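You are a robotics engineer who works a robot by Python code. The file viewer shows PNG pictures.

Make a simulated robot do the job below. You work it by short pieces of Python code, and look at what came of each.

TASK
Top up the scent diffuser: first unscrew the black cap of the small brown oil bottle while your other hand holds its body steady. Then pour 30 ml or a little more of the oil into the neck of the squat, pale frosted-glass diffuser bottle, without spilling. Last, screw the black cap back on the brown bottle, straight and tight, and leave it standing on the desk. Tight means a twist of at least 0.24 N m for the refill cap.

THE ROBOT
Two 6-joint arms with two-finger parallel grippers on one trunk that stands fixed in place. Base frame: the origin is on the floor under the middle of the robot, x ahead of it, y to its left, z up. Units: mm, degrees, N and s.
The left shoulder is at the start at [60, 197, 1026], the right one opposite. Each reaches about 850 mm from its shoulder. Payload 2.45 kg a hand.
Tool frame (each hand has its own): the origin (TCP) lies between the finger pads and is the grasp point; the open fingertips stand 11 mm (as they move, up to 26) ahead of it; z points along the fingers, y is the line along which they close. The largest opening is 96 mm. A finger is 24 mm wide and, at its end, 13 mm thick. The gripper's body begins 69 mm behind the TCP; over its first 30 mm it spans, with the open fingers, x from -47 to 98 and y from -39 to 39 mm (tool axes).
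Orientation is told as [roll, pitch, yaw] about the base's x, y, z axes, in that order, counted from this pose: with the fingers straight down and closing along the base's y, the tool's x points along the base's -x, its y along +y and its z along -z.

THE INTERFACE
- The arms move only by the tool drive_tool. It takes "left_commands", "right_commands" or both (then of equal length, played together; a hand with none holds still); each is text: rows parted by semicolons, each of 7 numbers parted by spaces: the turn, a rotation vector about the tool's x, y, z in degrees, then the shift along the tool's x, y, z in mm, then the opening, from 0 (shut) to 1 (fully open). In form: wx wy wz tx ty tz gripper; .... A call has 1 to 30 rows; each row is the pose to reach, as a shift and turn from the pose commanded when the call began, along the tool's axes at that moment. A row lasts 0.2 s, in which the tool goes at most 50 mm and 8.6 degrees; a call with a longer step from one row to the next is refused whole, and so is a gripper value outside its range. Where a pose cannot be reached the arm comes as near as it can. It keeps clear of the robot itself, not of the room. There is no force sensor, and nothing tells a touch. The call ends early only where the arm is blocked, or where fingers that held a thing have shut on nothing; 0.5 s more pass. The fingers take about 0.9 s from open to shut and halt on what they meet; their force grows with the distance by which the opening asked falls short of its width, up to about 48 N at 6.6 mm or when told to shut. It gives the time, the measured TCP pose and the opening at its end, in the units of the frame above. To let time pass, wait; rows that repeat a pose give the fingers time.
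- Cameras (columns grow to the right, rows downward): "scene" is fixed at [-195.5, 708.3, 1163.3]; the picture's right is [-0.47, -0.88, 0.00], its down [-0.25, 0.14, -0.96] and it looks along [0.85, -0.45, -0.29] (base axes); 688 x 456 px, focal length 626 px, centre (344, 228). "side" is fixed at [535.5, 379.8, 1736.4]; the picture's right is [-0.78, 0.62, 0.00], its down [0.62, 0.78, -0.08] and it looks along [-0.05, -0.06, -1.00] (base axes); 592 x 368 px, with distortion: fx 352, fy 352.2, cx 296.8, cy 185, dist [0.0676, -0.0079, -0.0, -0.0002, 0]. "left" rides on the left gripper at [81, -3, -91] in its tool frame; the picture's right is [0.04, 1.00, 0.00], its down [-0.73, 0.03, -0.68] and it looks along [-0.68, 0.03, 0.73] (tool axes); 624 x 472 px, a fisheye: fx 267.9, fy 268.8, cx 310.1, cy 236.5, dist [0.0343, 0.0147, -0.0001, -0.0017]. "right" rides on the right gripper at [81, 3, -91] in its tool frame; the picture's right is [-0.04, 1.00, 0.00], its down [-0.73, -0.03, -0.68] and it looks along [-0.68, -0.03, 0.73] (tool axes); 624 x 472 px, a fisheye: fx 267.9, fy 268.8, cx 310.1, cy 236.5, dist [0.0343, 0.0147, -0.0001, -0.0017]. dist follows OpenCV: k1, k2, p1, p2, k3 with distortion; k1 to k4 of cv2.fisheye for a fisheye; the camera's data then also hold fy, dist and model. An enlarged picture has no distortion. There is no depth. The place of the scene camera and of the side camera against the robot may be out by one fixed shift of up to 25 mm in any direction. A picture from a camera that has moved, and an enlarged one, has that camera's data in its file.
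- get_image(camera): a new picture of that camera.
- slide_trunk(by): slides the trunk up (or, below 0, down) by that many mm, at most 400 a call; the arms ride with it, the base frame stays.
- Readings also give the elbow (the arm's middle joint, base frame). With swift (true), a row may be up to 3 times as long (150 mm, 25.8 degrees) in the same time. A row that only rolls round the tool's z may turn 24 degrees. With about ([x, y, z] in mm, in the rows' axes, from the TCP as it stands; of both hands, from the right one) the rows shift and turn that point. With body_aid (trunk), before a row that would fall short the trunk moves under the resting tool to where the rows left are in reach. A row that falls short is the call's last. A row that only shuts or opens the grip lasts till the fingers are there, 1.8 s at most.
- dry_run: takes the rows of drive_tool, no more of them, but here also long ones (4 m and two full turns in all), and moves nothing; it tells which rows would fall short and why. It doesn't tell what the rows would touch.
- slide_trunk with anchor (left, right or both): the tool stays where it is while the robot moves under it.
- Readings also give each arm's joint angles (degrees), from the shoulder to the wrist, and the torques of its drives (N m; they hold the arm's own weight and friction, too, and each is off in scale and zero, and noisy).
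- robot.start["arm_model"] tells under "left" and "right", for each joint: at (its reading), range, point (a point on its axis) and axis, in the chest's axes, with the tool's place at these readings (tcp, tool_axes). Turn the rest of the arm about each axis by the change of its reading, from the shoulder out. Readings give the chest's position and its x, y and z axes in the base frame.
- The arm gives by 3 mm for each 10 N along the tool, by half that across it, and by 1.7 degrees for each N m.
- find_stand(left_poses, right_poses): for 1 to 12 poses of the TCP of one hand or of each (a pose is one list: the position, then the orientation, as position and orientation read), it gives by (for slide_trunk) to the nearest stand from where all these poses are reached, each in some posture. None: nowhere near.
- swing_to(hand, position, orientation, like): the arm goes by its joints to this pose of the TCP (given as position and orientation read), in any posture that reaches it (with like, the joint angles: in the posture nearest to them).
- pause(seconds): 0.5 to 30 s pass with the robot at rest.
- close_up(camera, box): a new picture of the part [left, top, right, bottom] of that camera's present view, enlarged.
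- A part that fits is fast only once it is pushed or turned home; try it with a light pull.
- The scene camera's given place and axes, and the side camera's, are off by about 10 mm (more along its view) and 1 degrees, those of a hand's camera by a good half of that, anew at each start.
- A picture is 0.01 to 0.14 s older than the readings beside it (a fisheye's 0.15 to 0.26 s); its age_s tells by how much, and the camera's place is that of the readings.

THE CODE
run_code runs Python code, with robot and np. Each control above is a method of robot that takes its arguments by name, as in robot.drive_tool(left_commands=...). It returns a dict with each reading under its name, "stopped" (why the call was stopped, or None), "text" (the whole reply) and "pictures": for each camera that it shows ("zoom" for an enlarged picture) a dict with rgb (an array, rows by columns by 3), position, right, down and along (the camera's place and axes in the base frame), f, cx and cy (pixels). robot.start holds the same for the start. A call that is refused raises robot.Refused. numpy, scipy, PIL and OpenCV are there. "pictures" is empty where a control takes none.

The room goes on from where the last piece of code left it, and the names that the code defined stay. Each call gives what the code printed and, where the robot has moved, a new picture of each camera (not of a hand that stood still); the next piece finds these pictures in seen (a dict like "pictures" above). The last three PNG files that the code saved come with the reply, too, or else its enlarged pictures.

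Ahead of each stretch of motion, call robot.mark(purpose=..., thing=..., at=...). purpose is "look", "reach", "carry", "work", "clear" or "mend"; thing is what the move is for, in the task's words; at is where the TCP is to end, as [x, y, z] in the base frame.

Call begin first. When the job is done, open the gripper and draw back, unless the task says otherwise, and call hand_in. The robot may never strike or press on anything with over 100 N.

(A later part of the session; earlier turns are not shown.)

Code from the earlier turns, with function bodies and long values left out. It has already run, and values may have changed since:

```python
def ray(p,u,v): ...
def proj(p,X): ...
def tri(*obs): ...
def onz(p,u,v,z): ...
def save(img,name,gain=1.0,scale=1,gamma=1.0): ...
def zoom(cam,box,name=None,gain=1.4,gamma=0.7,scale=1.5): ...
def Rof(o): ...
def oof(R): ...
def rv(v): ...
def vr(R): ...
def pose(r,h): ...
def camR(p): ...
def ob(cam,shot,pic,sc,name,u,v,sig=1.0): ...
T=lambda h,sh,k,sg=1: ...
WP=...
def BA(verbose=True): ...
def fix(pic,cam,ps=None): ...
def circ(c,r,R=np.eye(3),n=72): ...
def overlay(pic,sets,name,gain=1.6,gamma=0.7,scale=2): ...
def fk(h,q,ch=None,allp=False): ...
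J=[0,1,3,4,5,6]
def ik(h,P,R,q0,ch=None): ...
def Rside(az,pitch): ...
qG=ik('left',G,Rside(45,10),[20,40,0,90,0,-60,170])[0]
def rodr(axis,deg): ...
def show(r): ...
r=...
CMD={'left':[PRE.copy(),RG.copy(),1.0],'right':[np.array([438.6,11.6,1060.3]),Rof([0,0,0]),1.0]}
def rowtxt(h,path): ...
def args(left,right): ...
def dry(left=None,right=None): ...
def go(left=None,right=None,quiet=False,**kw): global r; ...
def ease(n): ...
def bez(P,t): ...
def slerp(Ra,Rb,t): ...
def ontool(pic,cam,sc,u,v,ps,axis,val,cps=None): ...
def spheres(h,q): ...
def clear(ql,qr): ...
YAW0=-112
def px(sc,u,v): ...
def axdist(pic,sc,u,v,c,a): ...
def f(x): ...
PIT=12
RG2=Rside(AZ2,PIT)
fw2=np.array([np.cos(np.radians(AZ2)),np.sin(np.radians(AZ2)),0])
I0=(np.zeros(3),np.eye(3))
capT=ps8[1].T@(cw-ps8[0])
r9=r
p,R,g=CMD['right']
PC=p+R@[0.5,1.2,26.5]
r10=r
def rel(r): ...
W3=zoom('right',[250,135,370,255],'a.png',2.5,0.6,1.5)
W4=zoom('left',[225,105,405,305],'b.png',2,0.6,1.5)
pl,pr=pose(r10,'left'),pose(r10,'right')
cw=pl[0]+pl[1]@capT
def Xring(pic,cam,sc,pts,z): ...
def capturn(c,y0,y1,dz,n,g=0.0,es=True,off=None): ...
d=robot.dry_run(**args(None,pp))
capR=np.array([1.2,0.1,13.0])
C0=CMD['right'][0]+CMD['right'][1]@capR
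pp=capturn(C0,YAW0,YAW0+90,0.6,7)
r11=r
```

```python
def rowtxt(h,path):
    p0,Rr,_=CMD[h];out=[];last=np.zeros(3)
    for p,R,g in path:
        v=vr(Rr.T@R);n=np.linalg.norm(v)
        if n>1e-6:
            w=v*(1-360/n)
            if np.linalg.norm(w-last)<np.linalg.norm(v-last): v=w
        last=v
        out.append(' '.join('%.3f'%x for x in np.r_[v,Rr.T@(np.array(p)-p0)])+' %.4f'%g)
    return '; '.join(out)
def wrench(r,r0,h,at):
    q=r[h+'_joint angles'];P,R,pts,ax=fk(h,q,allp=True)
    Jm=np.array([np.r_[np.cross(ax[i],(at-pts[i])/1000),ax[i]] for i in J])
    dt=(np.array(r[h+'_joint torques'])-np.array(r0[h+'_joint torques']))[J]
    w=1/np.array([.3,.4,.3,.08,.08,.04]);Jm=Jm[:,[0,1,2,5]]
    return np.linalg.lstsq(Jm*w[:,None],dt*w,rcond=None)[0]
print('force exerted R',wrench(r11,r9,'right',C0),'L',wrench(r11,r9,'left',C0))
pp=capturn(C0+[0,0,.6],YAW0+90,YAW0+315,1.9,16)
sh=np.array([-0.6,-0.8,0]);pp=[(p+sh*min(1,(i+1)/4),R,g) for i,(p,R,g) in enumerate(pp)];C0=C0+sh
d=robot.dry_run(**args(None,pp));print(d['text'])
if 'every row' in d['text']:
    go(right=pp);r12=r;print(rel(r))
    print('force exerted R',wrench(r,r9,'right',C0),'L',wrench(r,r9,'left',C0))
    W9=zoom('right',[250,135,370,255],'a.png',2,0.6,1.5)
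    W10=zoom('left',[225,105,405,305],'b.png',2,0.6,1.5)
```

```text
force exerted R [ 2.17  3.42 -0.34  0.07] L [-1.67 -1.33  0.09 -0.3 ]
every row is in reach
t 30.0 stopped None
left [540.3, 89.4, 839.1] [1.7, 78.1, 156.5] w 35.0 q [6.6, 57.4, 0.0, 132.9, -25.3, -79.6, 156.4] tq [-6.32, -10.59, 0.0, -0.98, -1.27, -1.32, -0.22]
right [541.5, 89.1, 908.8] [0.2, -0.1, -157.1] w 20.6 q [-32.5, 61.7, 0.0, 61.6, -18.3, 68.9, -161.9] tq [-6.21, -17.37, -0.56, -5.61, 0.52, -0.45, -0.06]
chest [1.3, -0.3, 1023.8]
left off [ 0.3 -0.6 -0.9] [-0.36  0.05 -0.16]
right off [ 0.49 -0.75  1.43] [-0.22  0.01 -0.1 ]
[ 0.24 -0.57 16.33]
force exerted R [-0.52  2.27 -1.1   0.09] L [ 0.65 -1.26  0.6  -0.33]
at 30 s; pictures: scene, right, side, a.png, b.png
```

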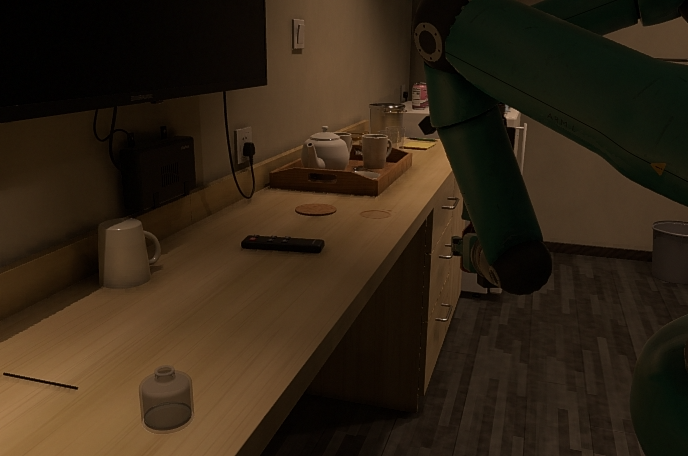

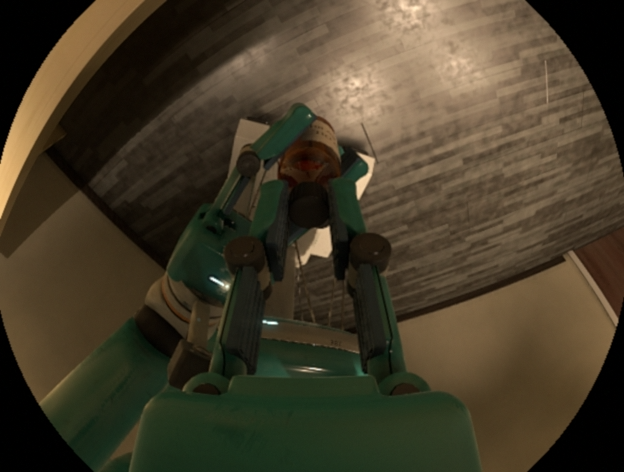

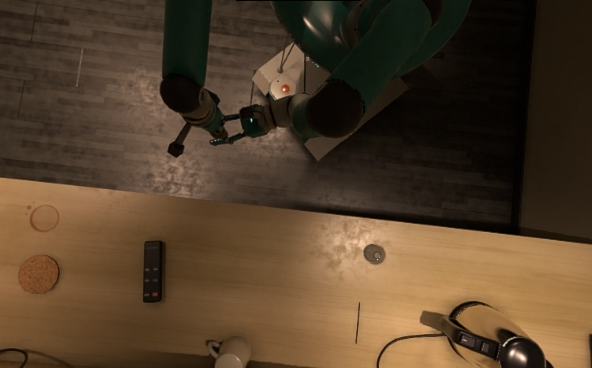

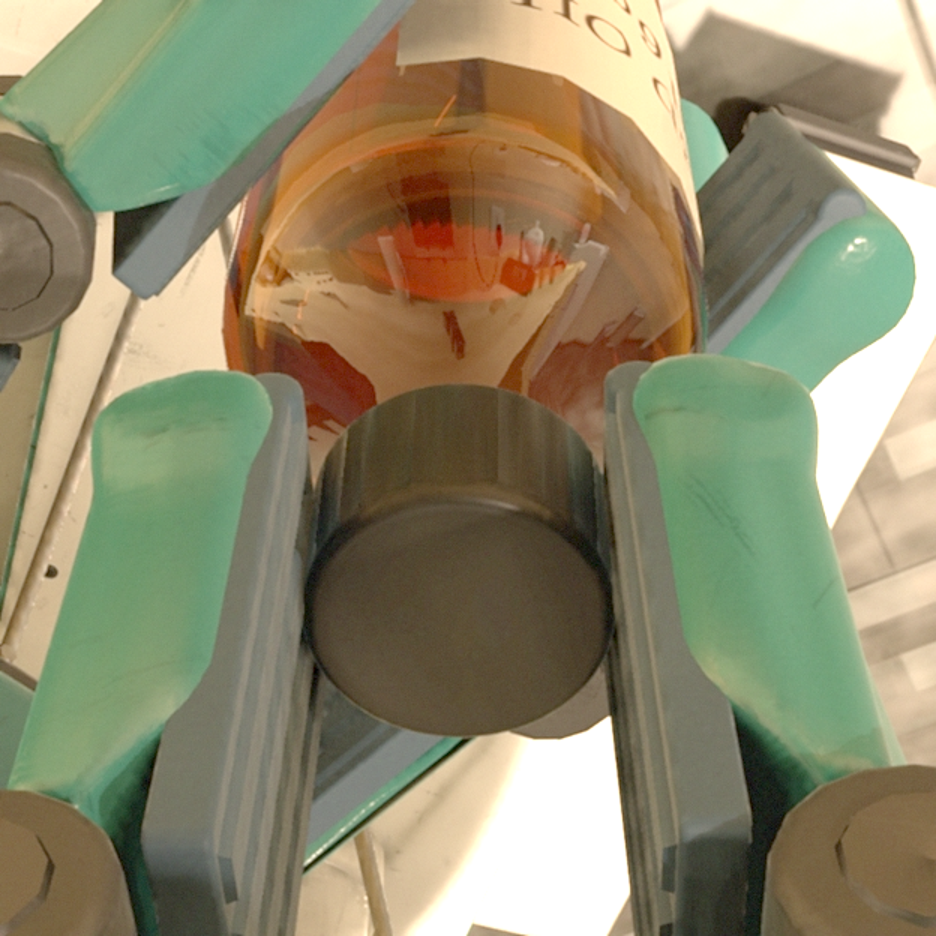

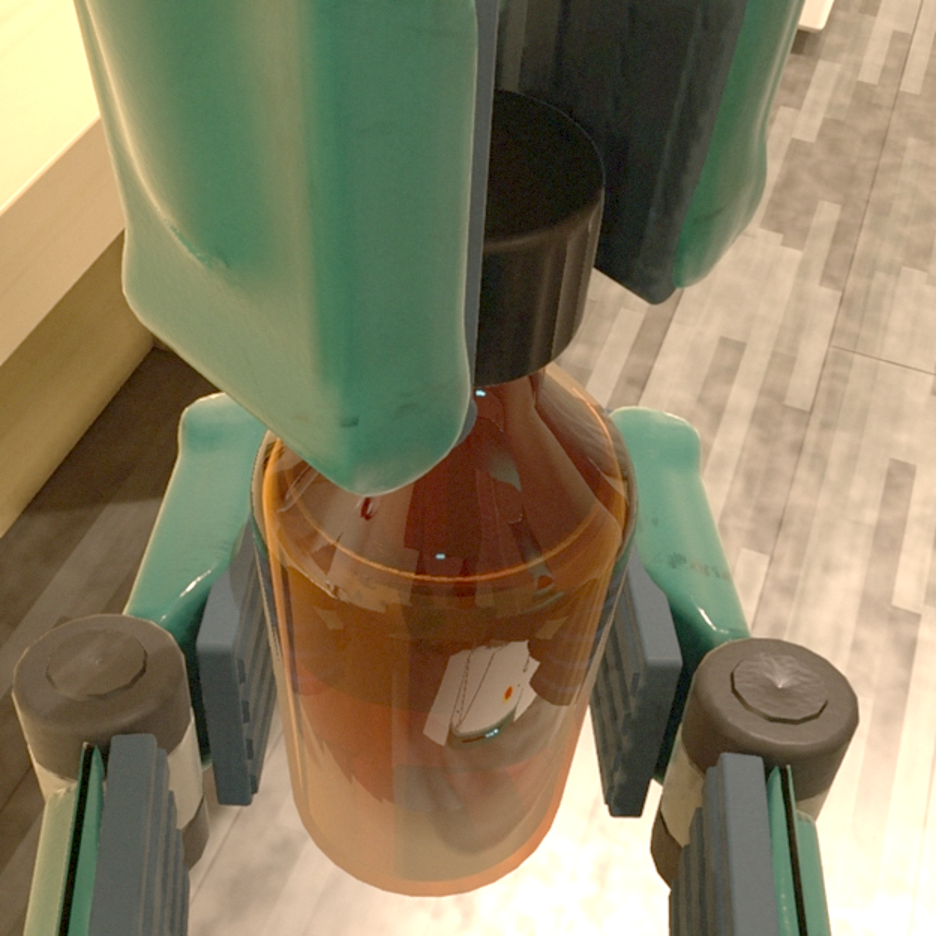

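```python
p,R,g=CMD['right'];PU=p.copy()
go(right=[(p+[0,0,1.5],R,0.0),(p+[0,0,3],R,0.0)]);r13=r;print(rel(r))
print('force exerted R',wrench(r,r9,'right',C0),'L',wrench(r,r9,'left',C0))
W11=zoom('left',[225,105,405,305],'b.png',2,0.6,1.5)
```

```text
t 30.8 stopped None
left [540.7, 88.9, 841.1] [1.2, 78.2, 156.1] w 35.0 q [6.6, 57.2, 0.0, 133.0, -25.4, -79.7, 156.4] tq [-4.53, -9.61, -0.04, -0.88, -0.73, -0.34, -0.06]
right [540.8, 88.5, 910.8] [0.3, -0.1, -157.2] w 20.6 q [-32.6, 61.5, 0.0, 61.6, -18.3, 69.1, -161.9] tq [-7.01, -20.6, -0.19, -6.71, 0.57, -0.26, -0.01]
chest [1.3, -0.2, 1023.8]
left off [ 0.7 -1.1  1.1] [-0.31 -0.08 -0.07]
right off [-0.21 -1.35  0.43] [-0.32 -0.02 -0.2 ]
[-0.74 -0.63 16.33]
force exerted R [-1.27  1.76  4.72  0.03] L [ 2.98  2.67 -4.37 -1.15]
at 31 s; pictures: scene, side, b.png
```

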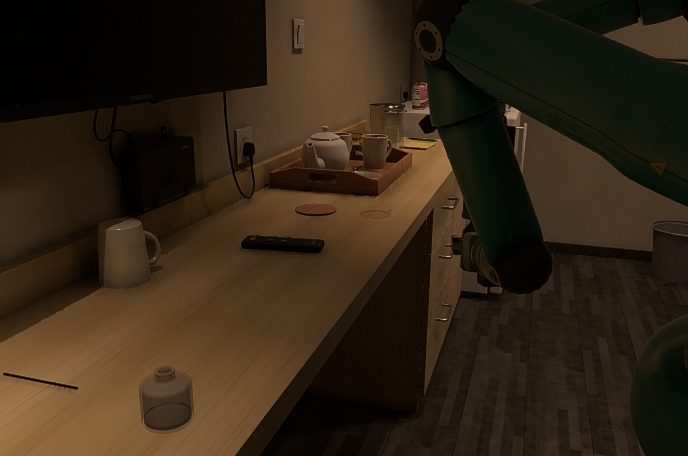

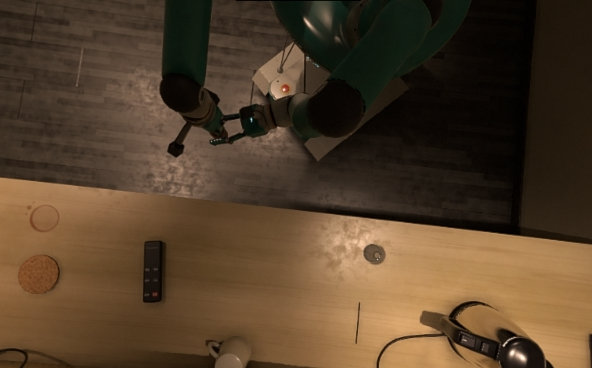

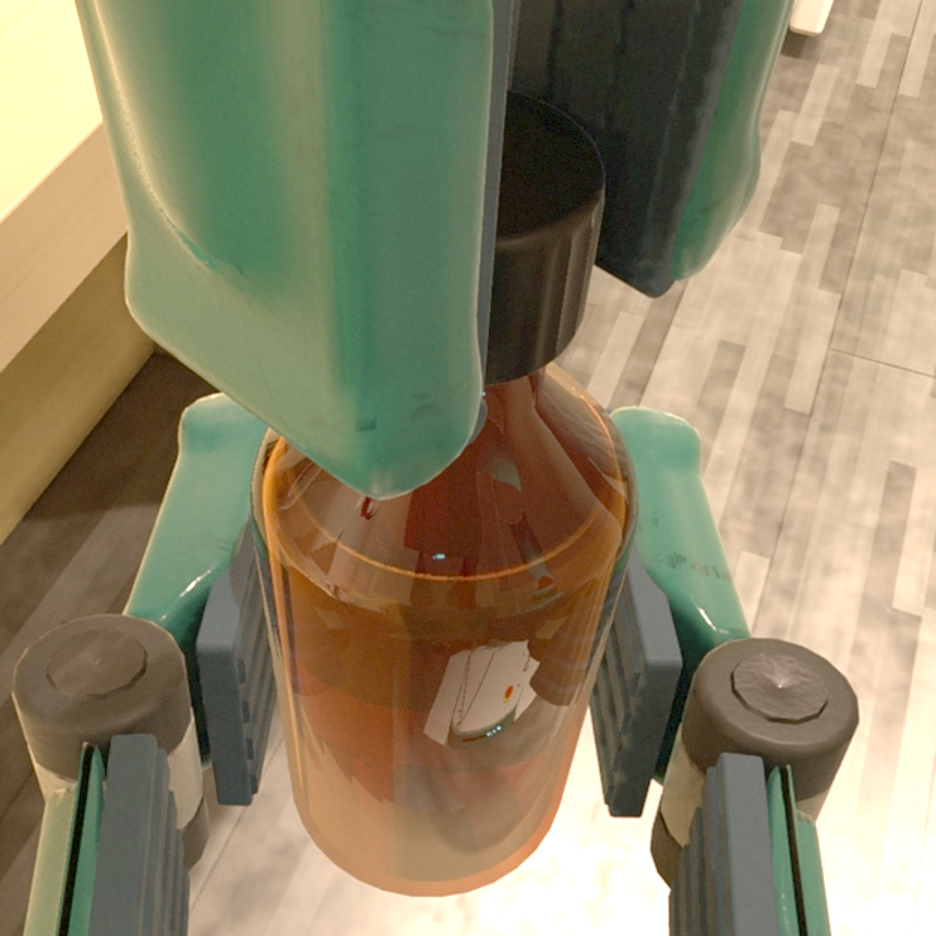

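```python
W12=zoom('right',[250,135,370,255])
p,R,g=CMD['right']
C1=C0+[-0.2,-0.3,2.5]
pp=[(PU,R,0.0),(PU,R,0.36)]
for t in ease(21):
    Rt=Rof([0,0,YAW0+315*(1-t)]);pp.append((PU+(C1+[0,0,13]-PU)*t,Rt,0.36))
robot.mark(purpose='reach',thing='black cap',at=pp[-1][0].tolist())
go(right=pp);r14=r;print(rel(r))
W13=zoom('right',[250,135,370,255],'a.png',2.5,0.6,1.5)
W14=zoom('left',[225,105,405,305],'b.png',2,0.6,1.5)
save(W12['rgb'],'c.png',2,1.5,0.6)
```

```text
t 36.1 stopped None
left [539.9, 87.5, 839.0] [0.7, 78.0, 155.7] w 35.0 q [6.5, 57.4, 0.0, 132.8, -25.2, -79.5, 156.3] tq [-5.37, -11.14, 0.1, -1.07, -0.8, -1.3, 0.01]
right [541.3, 89.8, 907.6] [-0.4, 0.1, -112.2] w 34.2 q [-32.4, 61.6, 0.0, 61.7, -17.7, 68.7, 152.9] tq [-5.29, -18.71, -0.57, -5.08, 0.14, -0.16, -0.05]
chest [1.2, -0.2, 1023.8]
left off [-0.1 -2.5 -1. ] [-0.13  0.06  0.02]
right off [-0.65 -0.13  0.23] [ 0.24  0.33 -0.2 ]
[ 0.43  2.24 15.23]
at 36 s; pictures: scene, right, side, a.png, b.png, c.png
```

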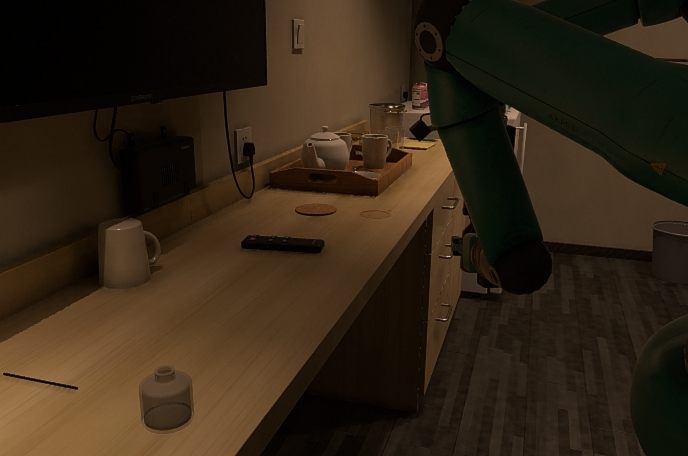

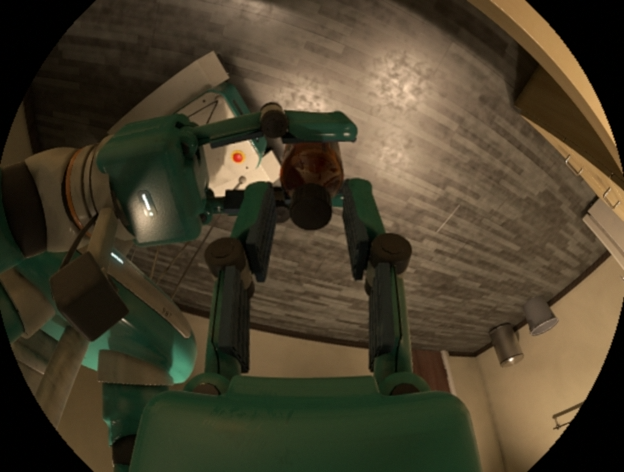

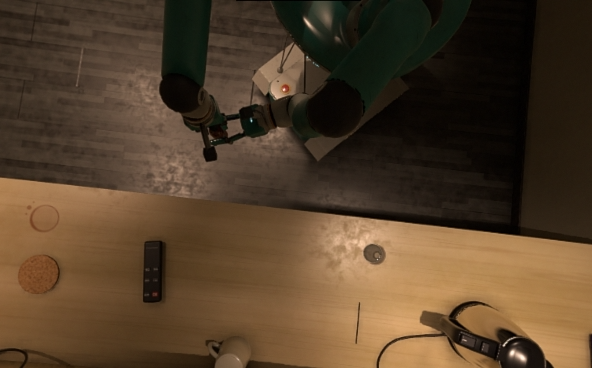

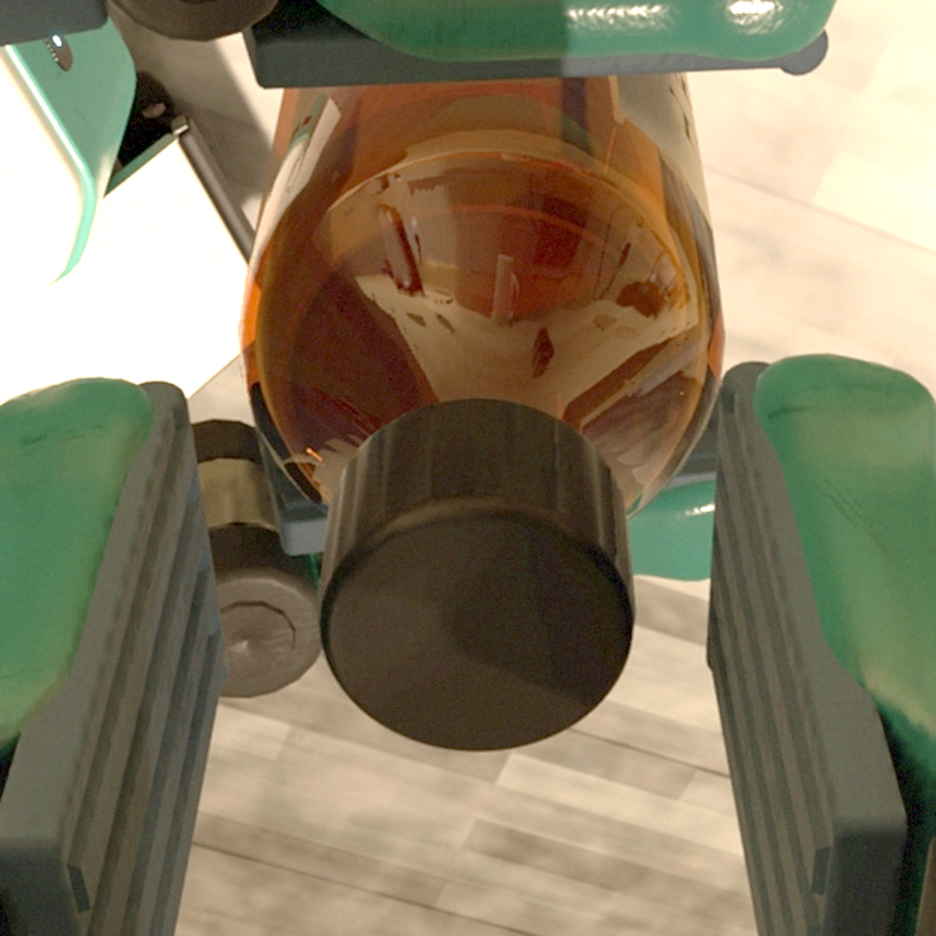

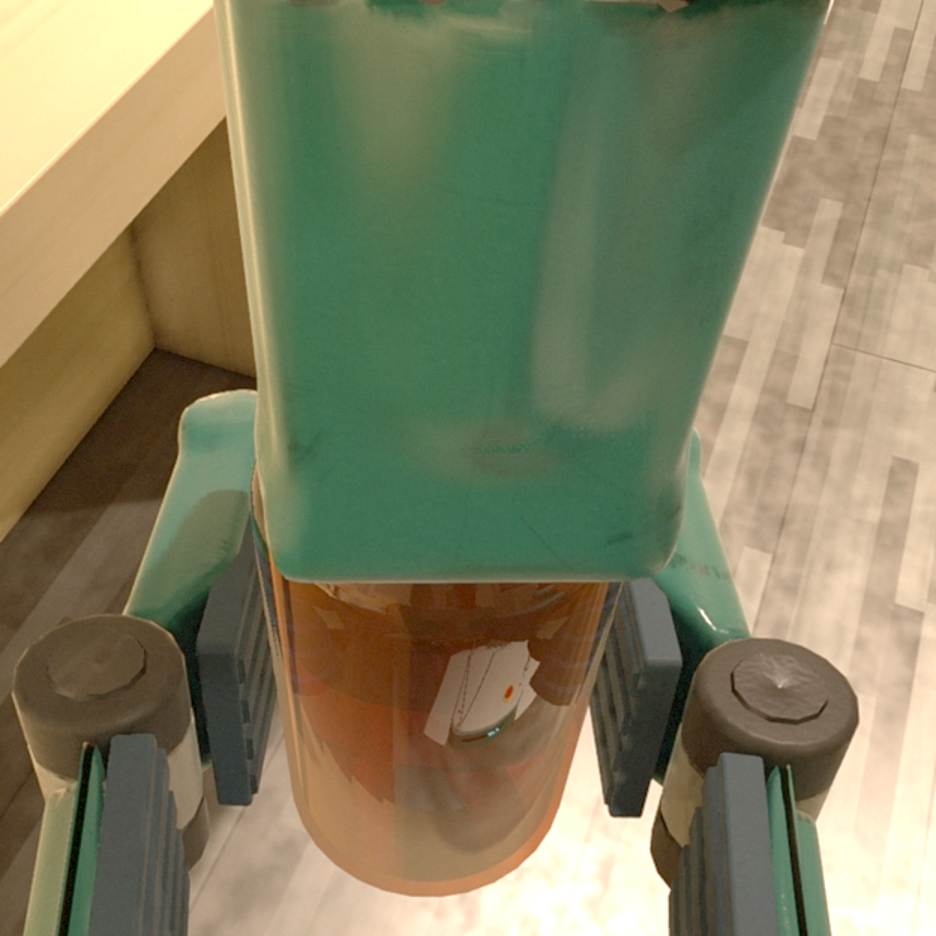

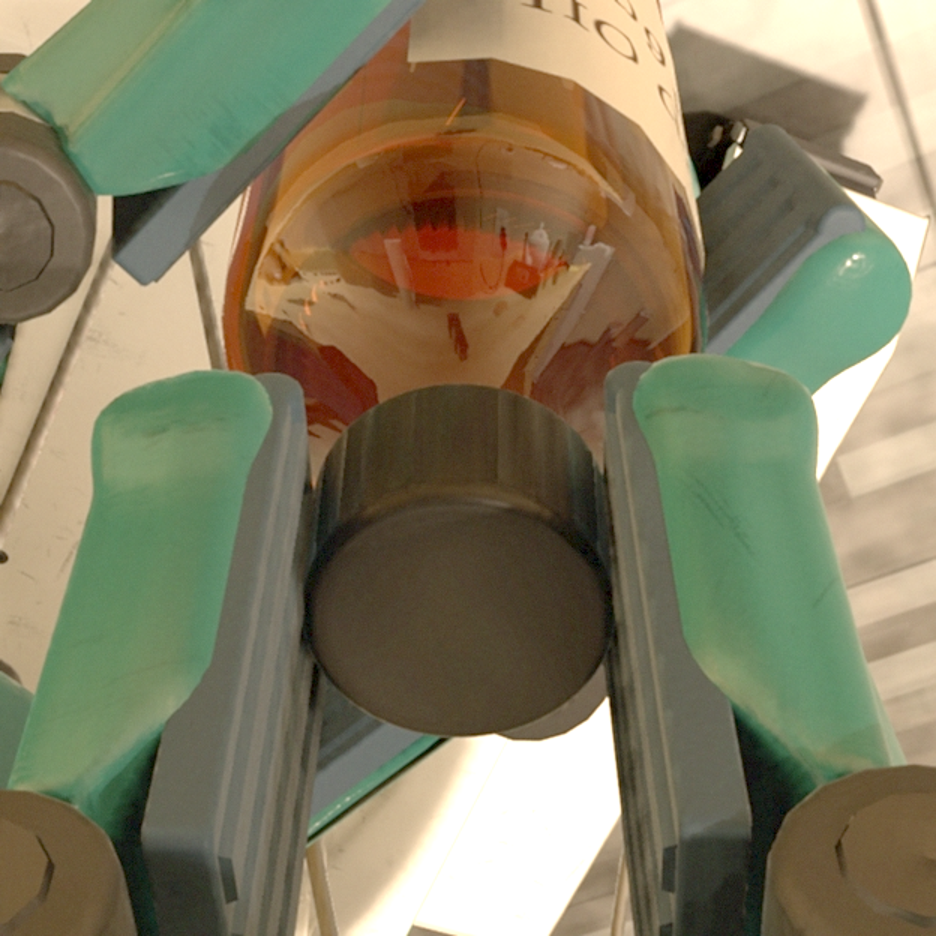

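```python
p,R,g=CMD['right'];p=p+R@[0,1.0,0]
capR=np.array([0.0,0.1,12.8]);C2=p+R@capR
robot.mark(purpose='work',thing='black cap',at=(p+[0,0,4]).tolist())
pp=[(p,R,0.30),(p,R,0.0)]+capturn(C2,YAW0,YAW0+270,4.5,19)
go(right=pp);r15=r;print(rel(r))
print('force exerted R',wrench(r,r14,'right',C0),'L',wrench(r,r14,'left',C0))
W15=zoom('right',[250,135,370,255],'a.png',2,0.6,1.5)
W16=zoom('left',[225,105,405,305],'b.png',2,0.6,1.5)
```

```text
t 40.9 stopped None
left [540.1, 87.7, 838.8] [1.2, 77.8, 156.1] w 35.0 q [6.6, 57.4, 0.0, 132.8, -25.2, -79.4, 156.4] tq [-5.31, -11.12, 0.09, -0.99, -1.11, -1.26, -0.11]
right [543.5, 88.6, 911.1] [0.2, -0.3, 158.0] w 20.9 q [-32.3, 62.0, 0.0, 60.0, -17.8, 70.2, -117.8] tq [-5.27, -18.64, -0.71, -5.55, 0.06, -0.66, -0.03]
chest [1.3, -0.2, 1023.8]
left off [ 0.1 -2.3 -1.2] [-0.15  0.29 -0.07]
right off [ 0.49 -1.01 -0.77] [-0.07  0.35  0.  ]
[ 2.22  0.83 18.94]
force exerted R [ 1.8   1.06 -0.63 -0.01] L [-0.42  1.26  0.33 -0.55]
at 41 s; pictures: scene, right, side, a.png, b.png
```

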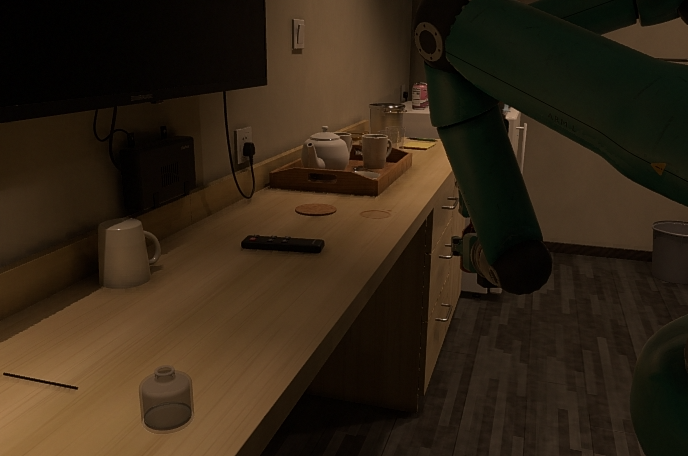

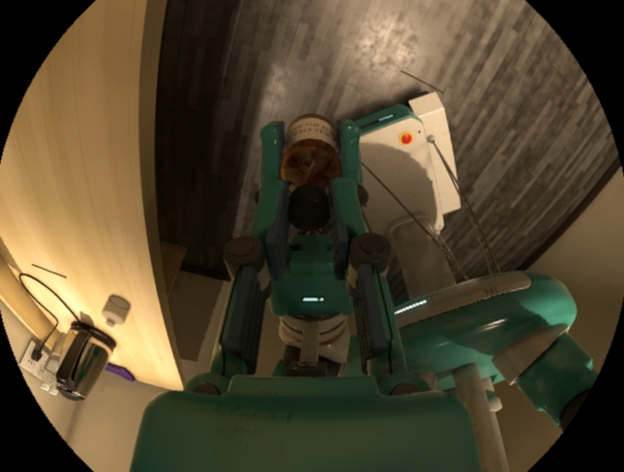

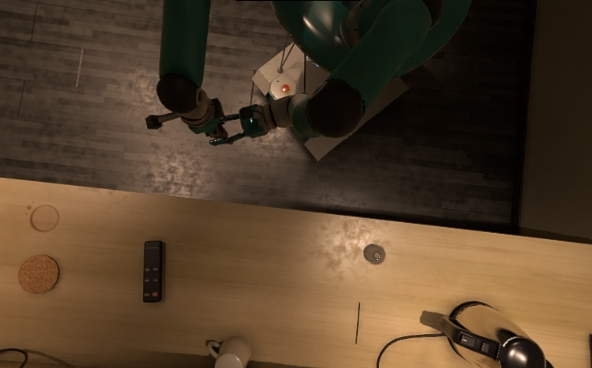

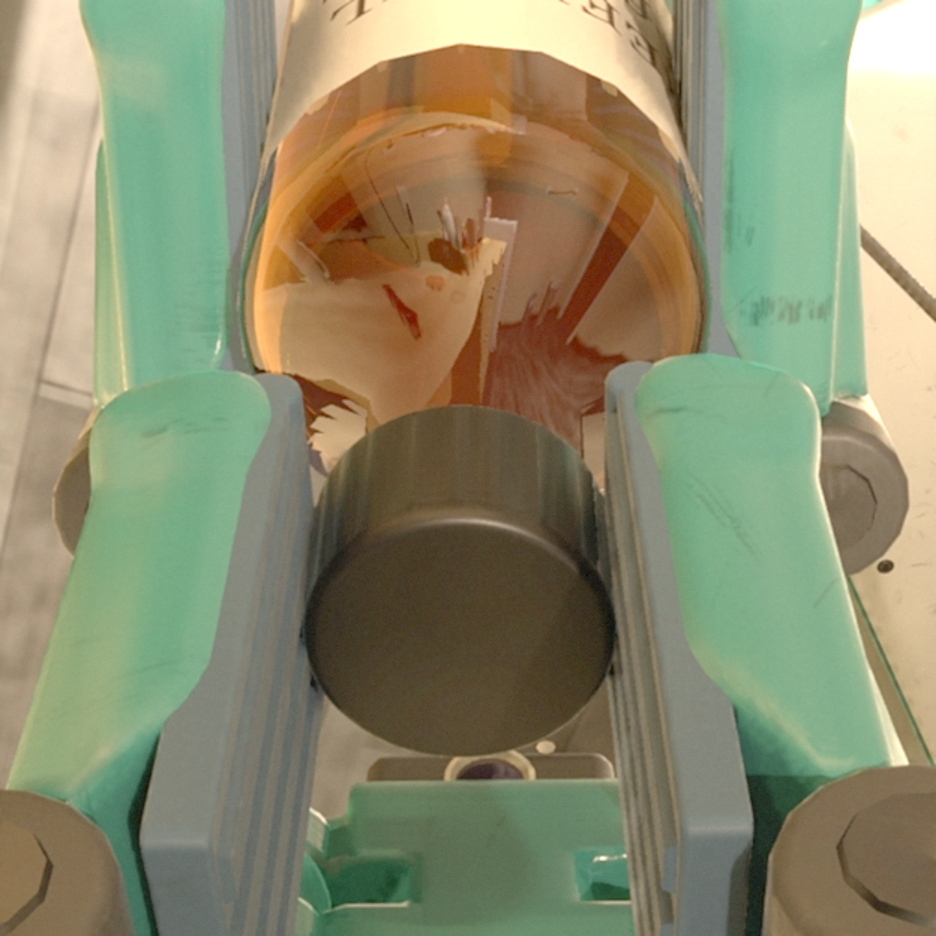

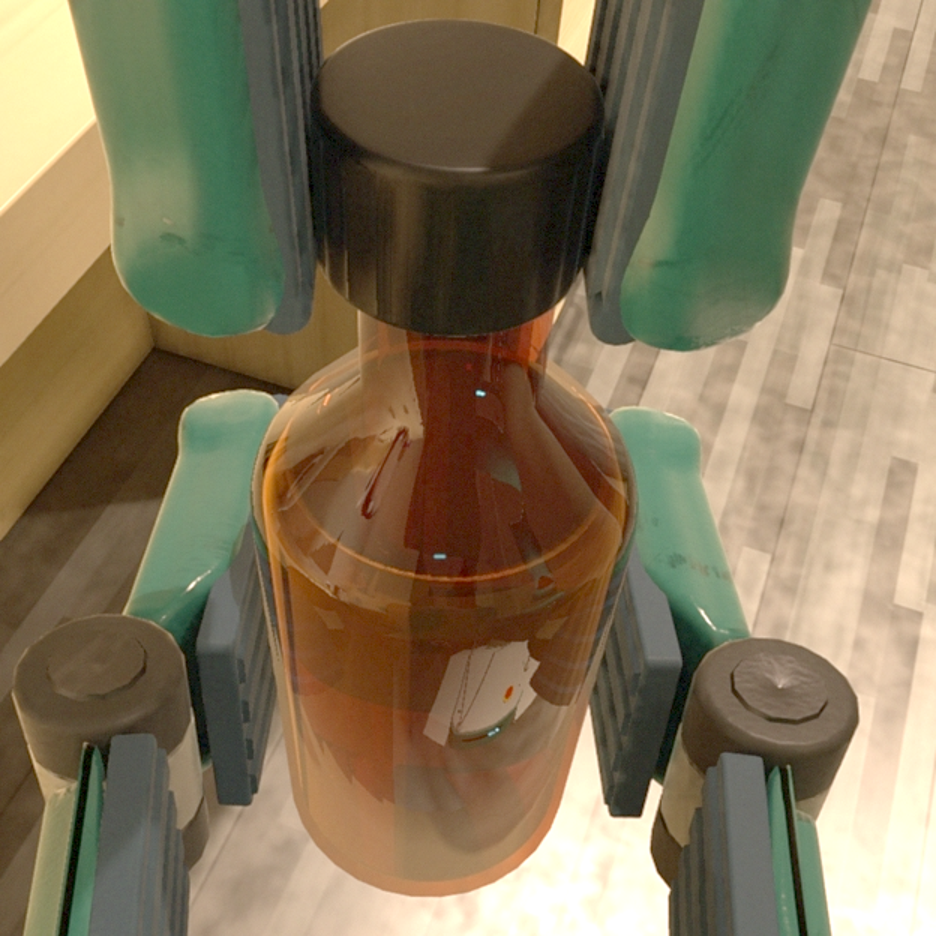

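```python
p,R,g=CMD['right'];PFREE=p.copy()
robot.mark(purpose='carry',thing='black cap',at=(p+[0,0,40]).tolist())
go(right=[(p+[0,0,z],R,0.0) for z in(1.5,4.5,10,19,29,37,40)]);r16=r;print(rel(r))
W17=zoom('right',[240,100,380,240],'a.png',2,0.6,1.5)
W18=zoom('left',[225,105,405,305],'b.png',2,0.6,1.5)
W19=zoom('left',[270,115,360,205],'c.png',2,0.6,1.5)
```

```text
t 42.6 stopped None
left [539.9, 87.6, 839.0] [0.8, 78.0, 155.7] w 35.0 q [6.5, 57.4, 0.0, 132.8, -25.2, -79.5, 156.3] tq [-5.13, -11.23, 0.17, -1.04, -0.78, -1.3, 0.02]
right [541.3, 89.6, 954.7] [0.2, -0.3, 157.8] w 20.9 q [-33.6, 60.0, 0.0, 56.0, -16.9, 76.2, -118.3] tq [-4.92, -18.25, -0.28, -5.61, 0.0, -0.17, 0.05]
chest [1.2, -0.2, 1023.8]
left off [-0.1 -2.4 -1. ] [-0.15  0.07 -0.08]
right off [-1.71 -0.01  2.83] [-0.07  0.35 -0.2 ]
[ 0.42  1.92 62.33]
at 43 s; pictures: scene, right, side, a.png, b.png, c.png
```

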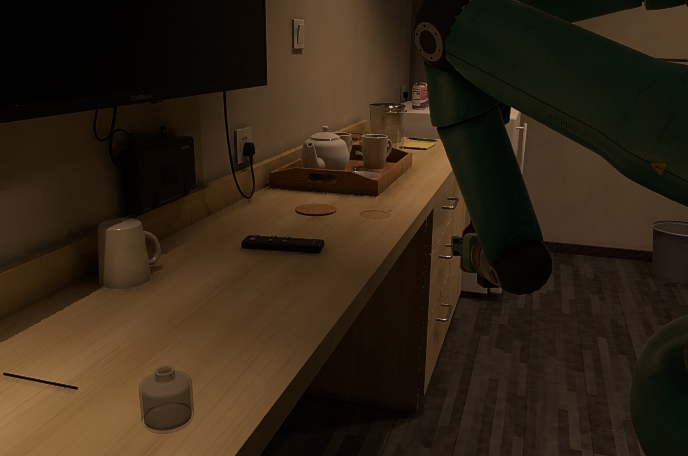

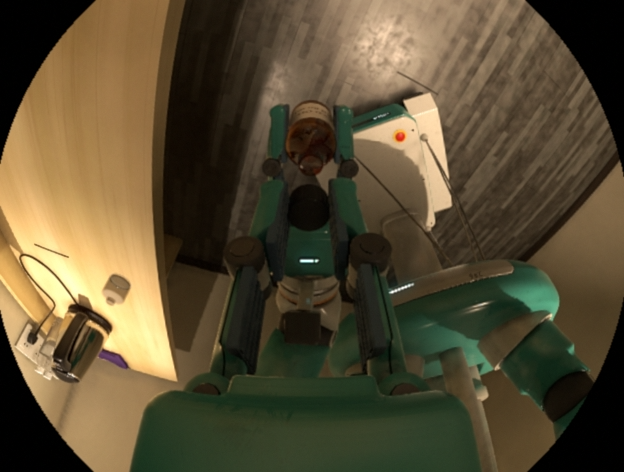

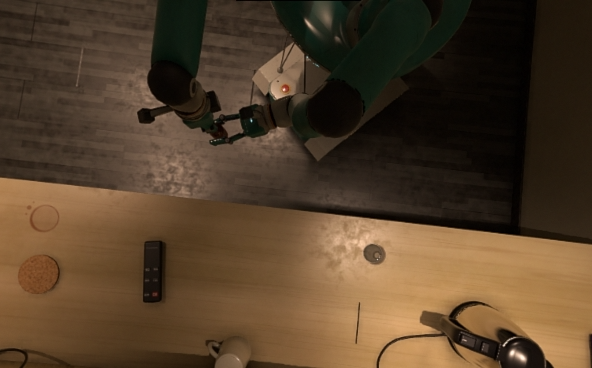

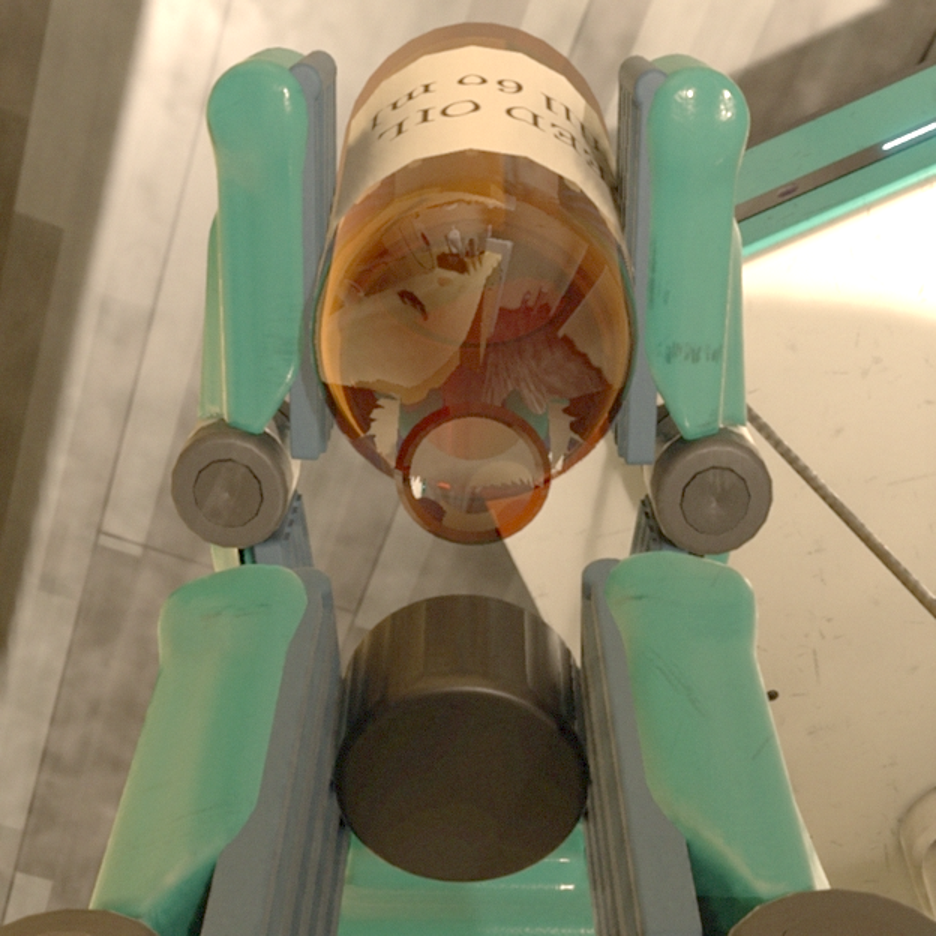

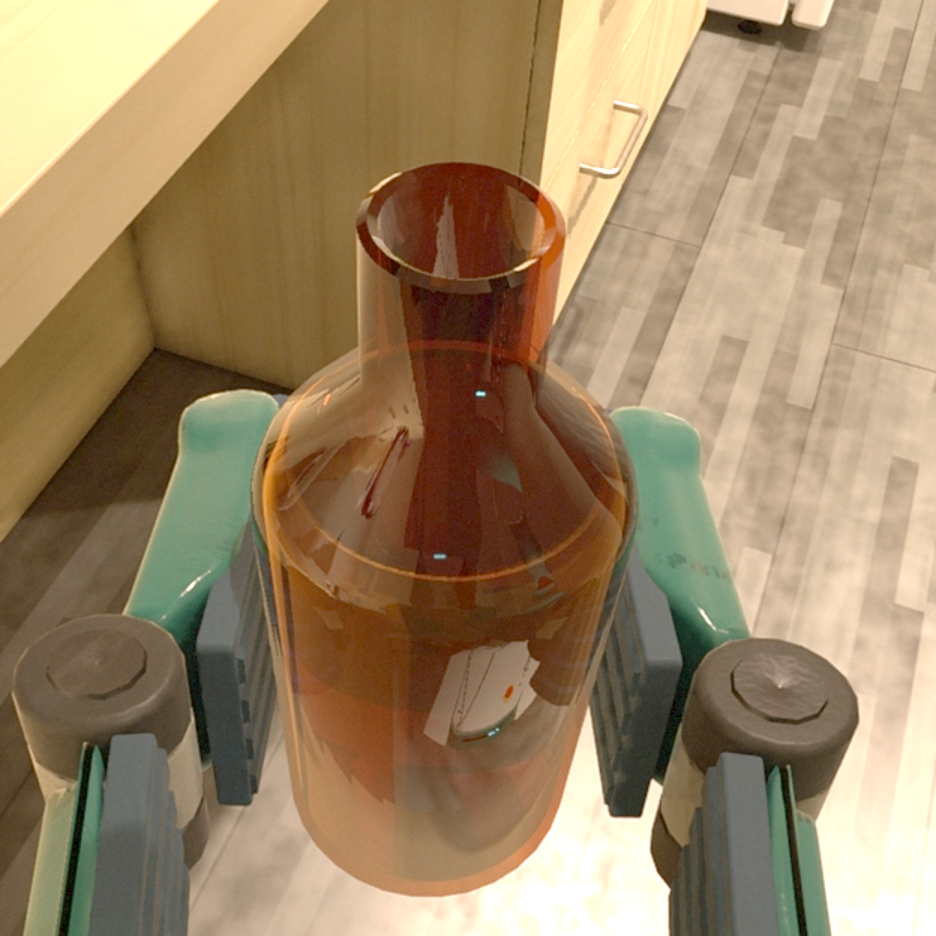

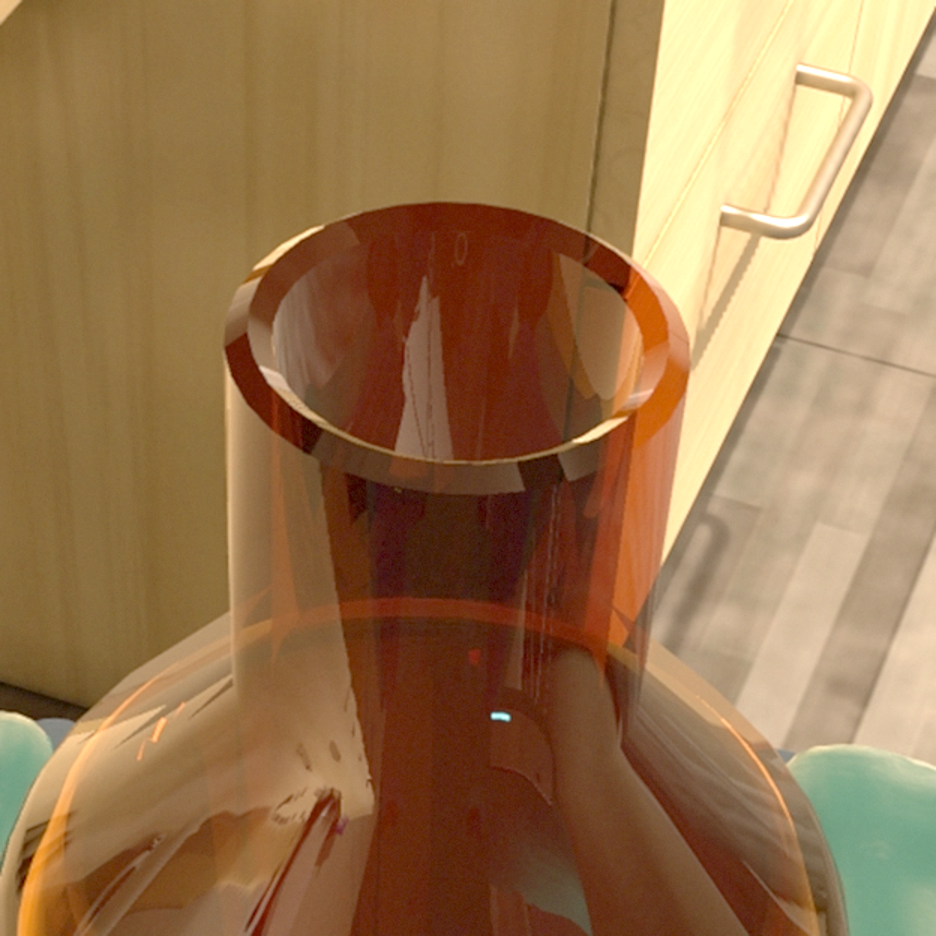

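```python
axT=RG2.T@[0,0,1.];fwT=RG2.T@fw2
o,d=ray(fix(W19,'left',I0),*px(1.5,457,332))
k=np.linalg.lstsq(np.c_[d,-axT],capT-o,rcond=None)[0];mouthT=o+d*k[0];print(k,mouthT,capT+axT*k[1])
BT=np.stack([fwT,np.cross(axT,fwT),axT],1)
overlay(fix(W18,'left',I0),[circ(mouthT-h*axT,r_,BT,48) for h,r_ in[(0.7,7.8),(14,7.8),(24.7,15.6),(29.5,18.6),(88.5,18.2)]],'a.png',1.8,scale=2)
# inner profile, s from the mouth
def mkvol(rb=17.3,sb=87.8):
    s_=np.arange(0.1,sb,0.2);r_=np.interp(s_,[0,14.5,24.7,27,30,sb],[6.3,6.3,15.6,16.8,rb,rb]);return s_,r_
s_,r_=mkvol();print('cap',(np.pi*r_**2).sum()*.2/1000,'filled',(np.pi*r_[s_>24.7]**2).sum()*.2/1000)
V0=(np.pi*r_[s_>24.7]**2).sum()*.2/1000
def held(th,head=0):
    t=np.radians(th);lv=np.clip((-6.3+s_/np.tan(t)+head/np.sin(t))/r_,-1,1)
    return (r_**2*(np.arccos(-lv)+lv*np.sqrt(1-lv**2))).sum()*.2/1000
print([(th,round(V0-held(th),1),round(V0-held(th,1.5),1)) for th in(55,60,62,64,66,70,74,78,82,84,86,88,90,92)])
def Rpour(A,th,psi=0):
    f=np.array([np.cos(np.radians(A)),np.sin(np.radians(A)),0])
    return rodr(np.cross([0,0,1],f),th)@Rside(A+psi,PIT)
def Ppour(A,th,lip,psi=0):
    R=Rpour(A,th,psi);a=R@axT;f=np.array([np.cos(np.radians(A)),np.sin(np.radians(A)),0])
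    dn_=f*np.cos(np.radians(th))-np.array([0,0,1])*np.sin(np.radians(th))
    return np.array(lip)-dn_*7.0-R@mouthT,R
NK=WP['neck'].copy()
for A,psi in((50,0),(65,0),(80,0),(50,15),(65,15),(40,20)):
    q=qG.copy();print(A,psi)
    for th in range(0,96,5):
        q,e=ik('left',*Ppour(A,th,NK+[0,0,8+max(0,62-th)*1.0],psi),q)
        if th in(0,20,35,45,55,65,75,85,95): print('  ',th,q,e)
```

```text
[90.81 -2.82] [49.62 -0.21 -9.68] [49.62 -0.33 -9.68]
cap 64.8645256385522 filled 59.0596555744635
[(55, np.float64(-3.9), np.float64(-4.7)), (60, np.float64(-2.4), np.float64(-3.6)), (62, np.float64(-1.6), np.float64(-2.9)), (64, np.float64(-0.6), np.float64(-2.1)), (66, np.float64(0.5), np.float64(-1.1)), (70, np.float64(3.7), np.float64(1.6)), (74, np.float64(8.6), np.float64(5.7)), (78, np.float64(16.0), np.float64(12.5)), (82, np.float64(24.7), np.float64(21.0)), (84, np.float64(29.2), np.float64(25.5)), (86, np.float64(33.7), np.float64(29.9)), (88, np.float64(38.0), np.float64(34.4)), (90, np.float64(42.2), np.float64(38.8)), (92, np.float64(46.2), np.float64(42.9))]
50 0
   0 [ 50.56  44.66   0.   127.14   0.4  -85.31 167.16] 0.0
   20 [ 48.34  34.38   0.   129.18   8.13 -57.72 164.34] 0.0
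   35 [ 46.92  28.84   0.   125.34  19.21 -34.56 155.58] 0.0
   45 [ 46.25  27.08   0.   120.37  38.74 -20.31 137.08] 0.0
   55 [ 45.85  27.12   0.   113.68  93.48 -13.66  83.08] 0.0
   65 [ 45.61  28.56   0.   105.44 140.84 -22.72  36.26] 0.0
   75 [ 45.39  30.95   0.    95.64 156.78 -38.08  20.74] 0.0
   85 [ 45.39  35.18   0.    84.13 163.34 -54.49  14.39] 0.0
   95 [ 44.52  40.98   0.    71.57 164.   -70.78  13.02] 8.0
65 0
   0 [ 41.18  47.23   0.   123.74  24.12 -87.99 167.89] 0.0
   20 [ 39.47  37.22   0.   125.9   32.21 -61.87 162.24] 0.0
   35 [ 39.49  31.52   0.   122.54  44.46 -40.9  150.12] 0.0
   45 [ 40.11  29.44   0.   118.    62.37 -28.77 131.99] 0.0
   55 [ 41.12  29.03   0.   111.79  96.42 -22.48  97.68] 0.0
   65 [ 42.3   29.96   0.   104.04 133.97 -26.85  59.94] 0.0
   75 [ 43.44  31.82   0.    94.74 155.07 -39.14  38.85] 0.0
   85 [ 44.25  35.42   0.    84.18 164.   -53.71  30.07] 3.0
   95 [ 43.28  40.2    0.    73.56 164.   -67.96  29.03] 20.2
80 0
   0 [ 33.81  50.21   0.   115.64  45.82 -87.91 166.34] 0.0
   20 [ 32.58  40.8    0.   118.13  54.46 -64.6  159.08] 0.0
   35 [ 33.6   35.18   0.   115.82  66.46 -46.86 146.17] 0.0
   45 [ 35.13  32.83   0.   112.27  81.26 -36.87 130.5 ] 0.0
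   55 [ 37.16  31.89   0.   107.18 104.64 -31.03 106.29] 0.0
   65 [ 39.45  32.14   0.   100.62 132.58 -32.35  77.73] 0.0
   75 [ 41.71  33.23   0.    92.54 154.17 -41.03  55.88] 0.0
   85 [ 43.05  35.83   0.    83.86 164.   -52.64  46.18] 6.9
   95 [ 42.22  39.17   0.    75.86 164.   -63.85  45.17] 30.4
50 15
   0 [ 41.46  47.15   0.   123.87  23.84 -88.02 167.95] 0.0
   20 [ 39.37  37.72   0.   125.74  33.99 -63.48 156.84] 0.0
   35 [ 38.46  32.64   0.   122.08  49.51 -45.13 139.45] 0.0
   45 [ 38.26  31.     0.   117.33  68.21 -36.08 119.21] 0.0
   55 [ 38.36  31.     0.   110.91  94.28 -32.92  91.46] 0.0
   65 [ 38.63  32.29   0.   102.96 119.64 -37.37  64.26] 0.0
   75 [ 38.88  34.47   0.    93.46 137.06 -47.94  44.77] 0.0
   85 [ 39.32  38.43   0.    82.24 147.07 -61.38  32.4 ] 0.0
   95 [ 39.91  44.23   0.    68.86 152.81 -76.48  23.72] 0.0
65 15
   0 [ 34.02  50.1    0.   115.91  45.61 -87.99 166.5 ] 0.0
   20 [ 32.51  41.3    0.   117.87  56.1  -66.14 153.8 ] 0.0
   35 [ 32.79  36.43   0.   114.71  70.78 -50.91 136.  ] 0.0
   45 [ 33.62  34.7    0.   110.43  86.4  -43.82 118.1 ] 0.0
   55 [ 34.85  34.44   0.   104.51 106.19 -41.39  96.01] 0.0
   65 [ 36.27  35.4    0.    97.02 126.04 -44.82  73.88] 0.0
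   75 [ 37.64  37.23   0.    87.9  141.66 -53.77  56.01] 0.0
   85 [ 39.14  40.89   0.    76.88 151.98 -65.95  43.46] 0.0
   95 [ 40.68  46.53   0.    63.37 158.66 -80.4   34.42] 0.0
40 20
   0 [ 44.56  46.23   0.   125.52  15.97 -87.52 167.79] 0.0
   20 [ 42.19  37.04   0.   127.36  26.53 -63.38 155.89] 0.0
   35 [ 40.52  32.17   0.   123.79  42.45 -45.36 138.15] 0.0
   45 [ 39.64  30.66   0.   119.16  61.12 -36.54 117.93] 0.0
   55 [ 39.    30.77   0.   112.91  86.6  -33.46  90.64] 0.0
   65 [ 38.52  32.11   0.   105.21 111.37 -37.63  63.75] 0.0
   75 [ 38.06  34.25   0.    96.09 128.73 -47.66  43.84] 0.0
   85 [ 37.85  38.08   0.    85.4  138.71 -60.48  30.76] 0.0
   95 [ 37.85  43.58   0.    72.88 144.28 -74.75  21.22] 0.0
at 43 s; pictures: a.png
```

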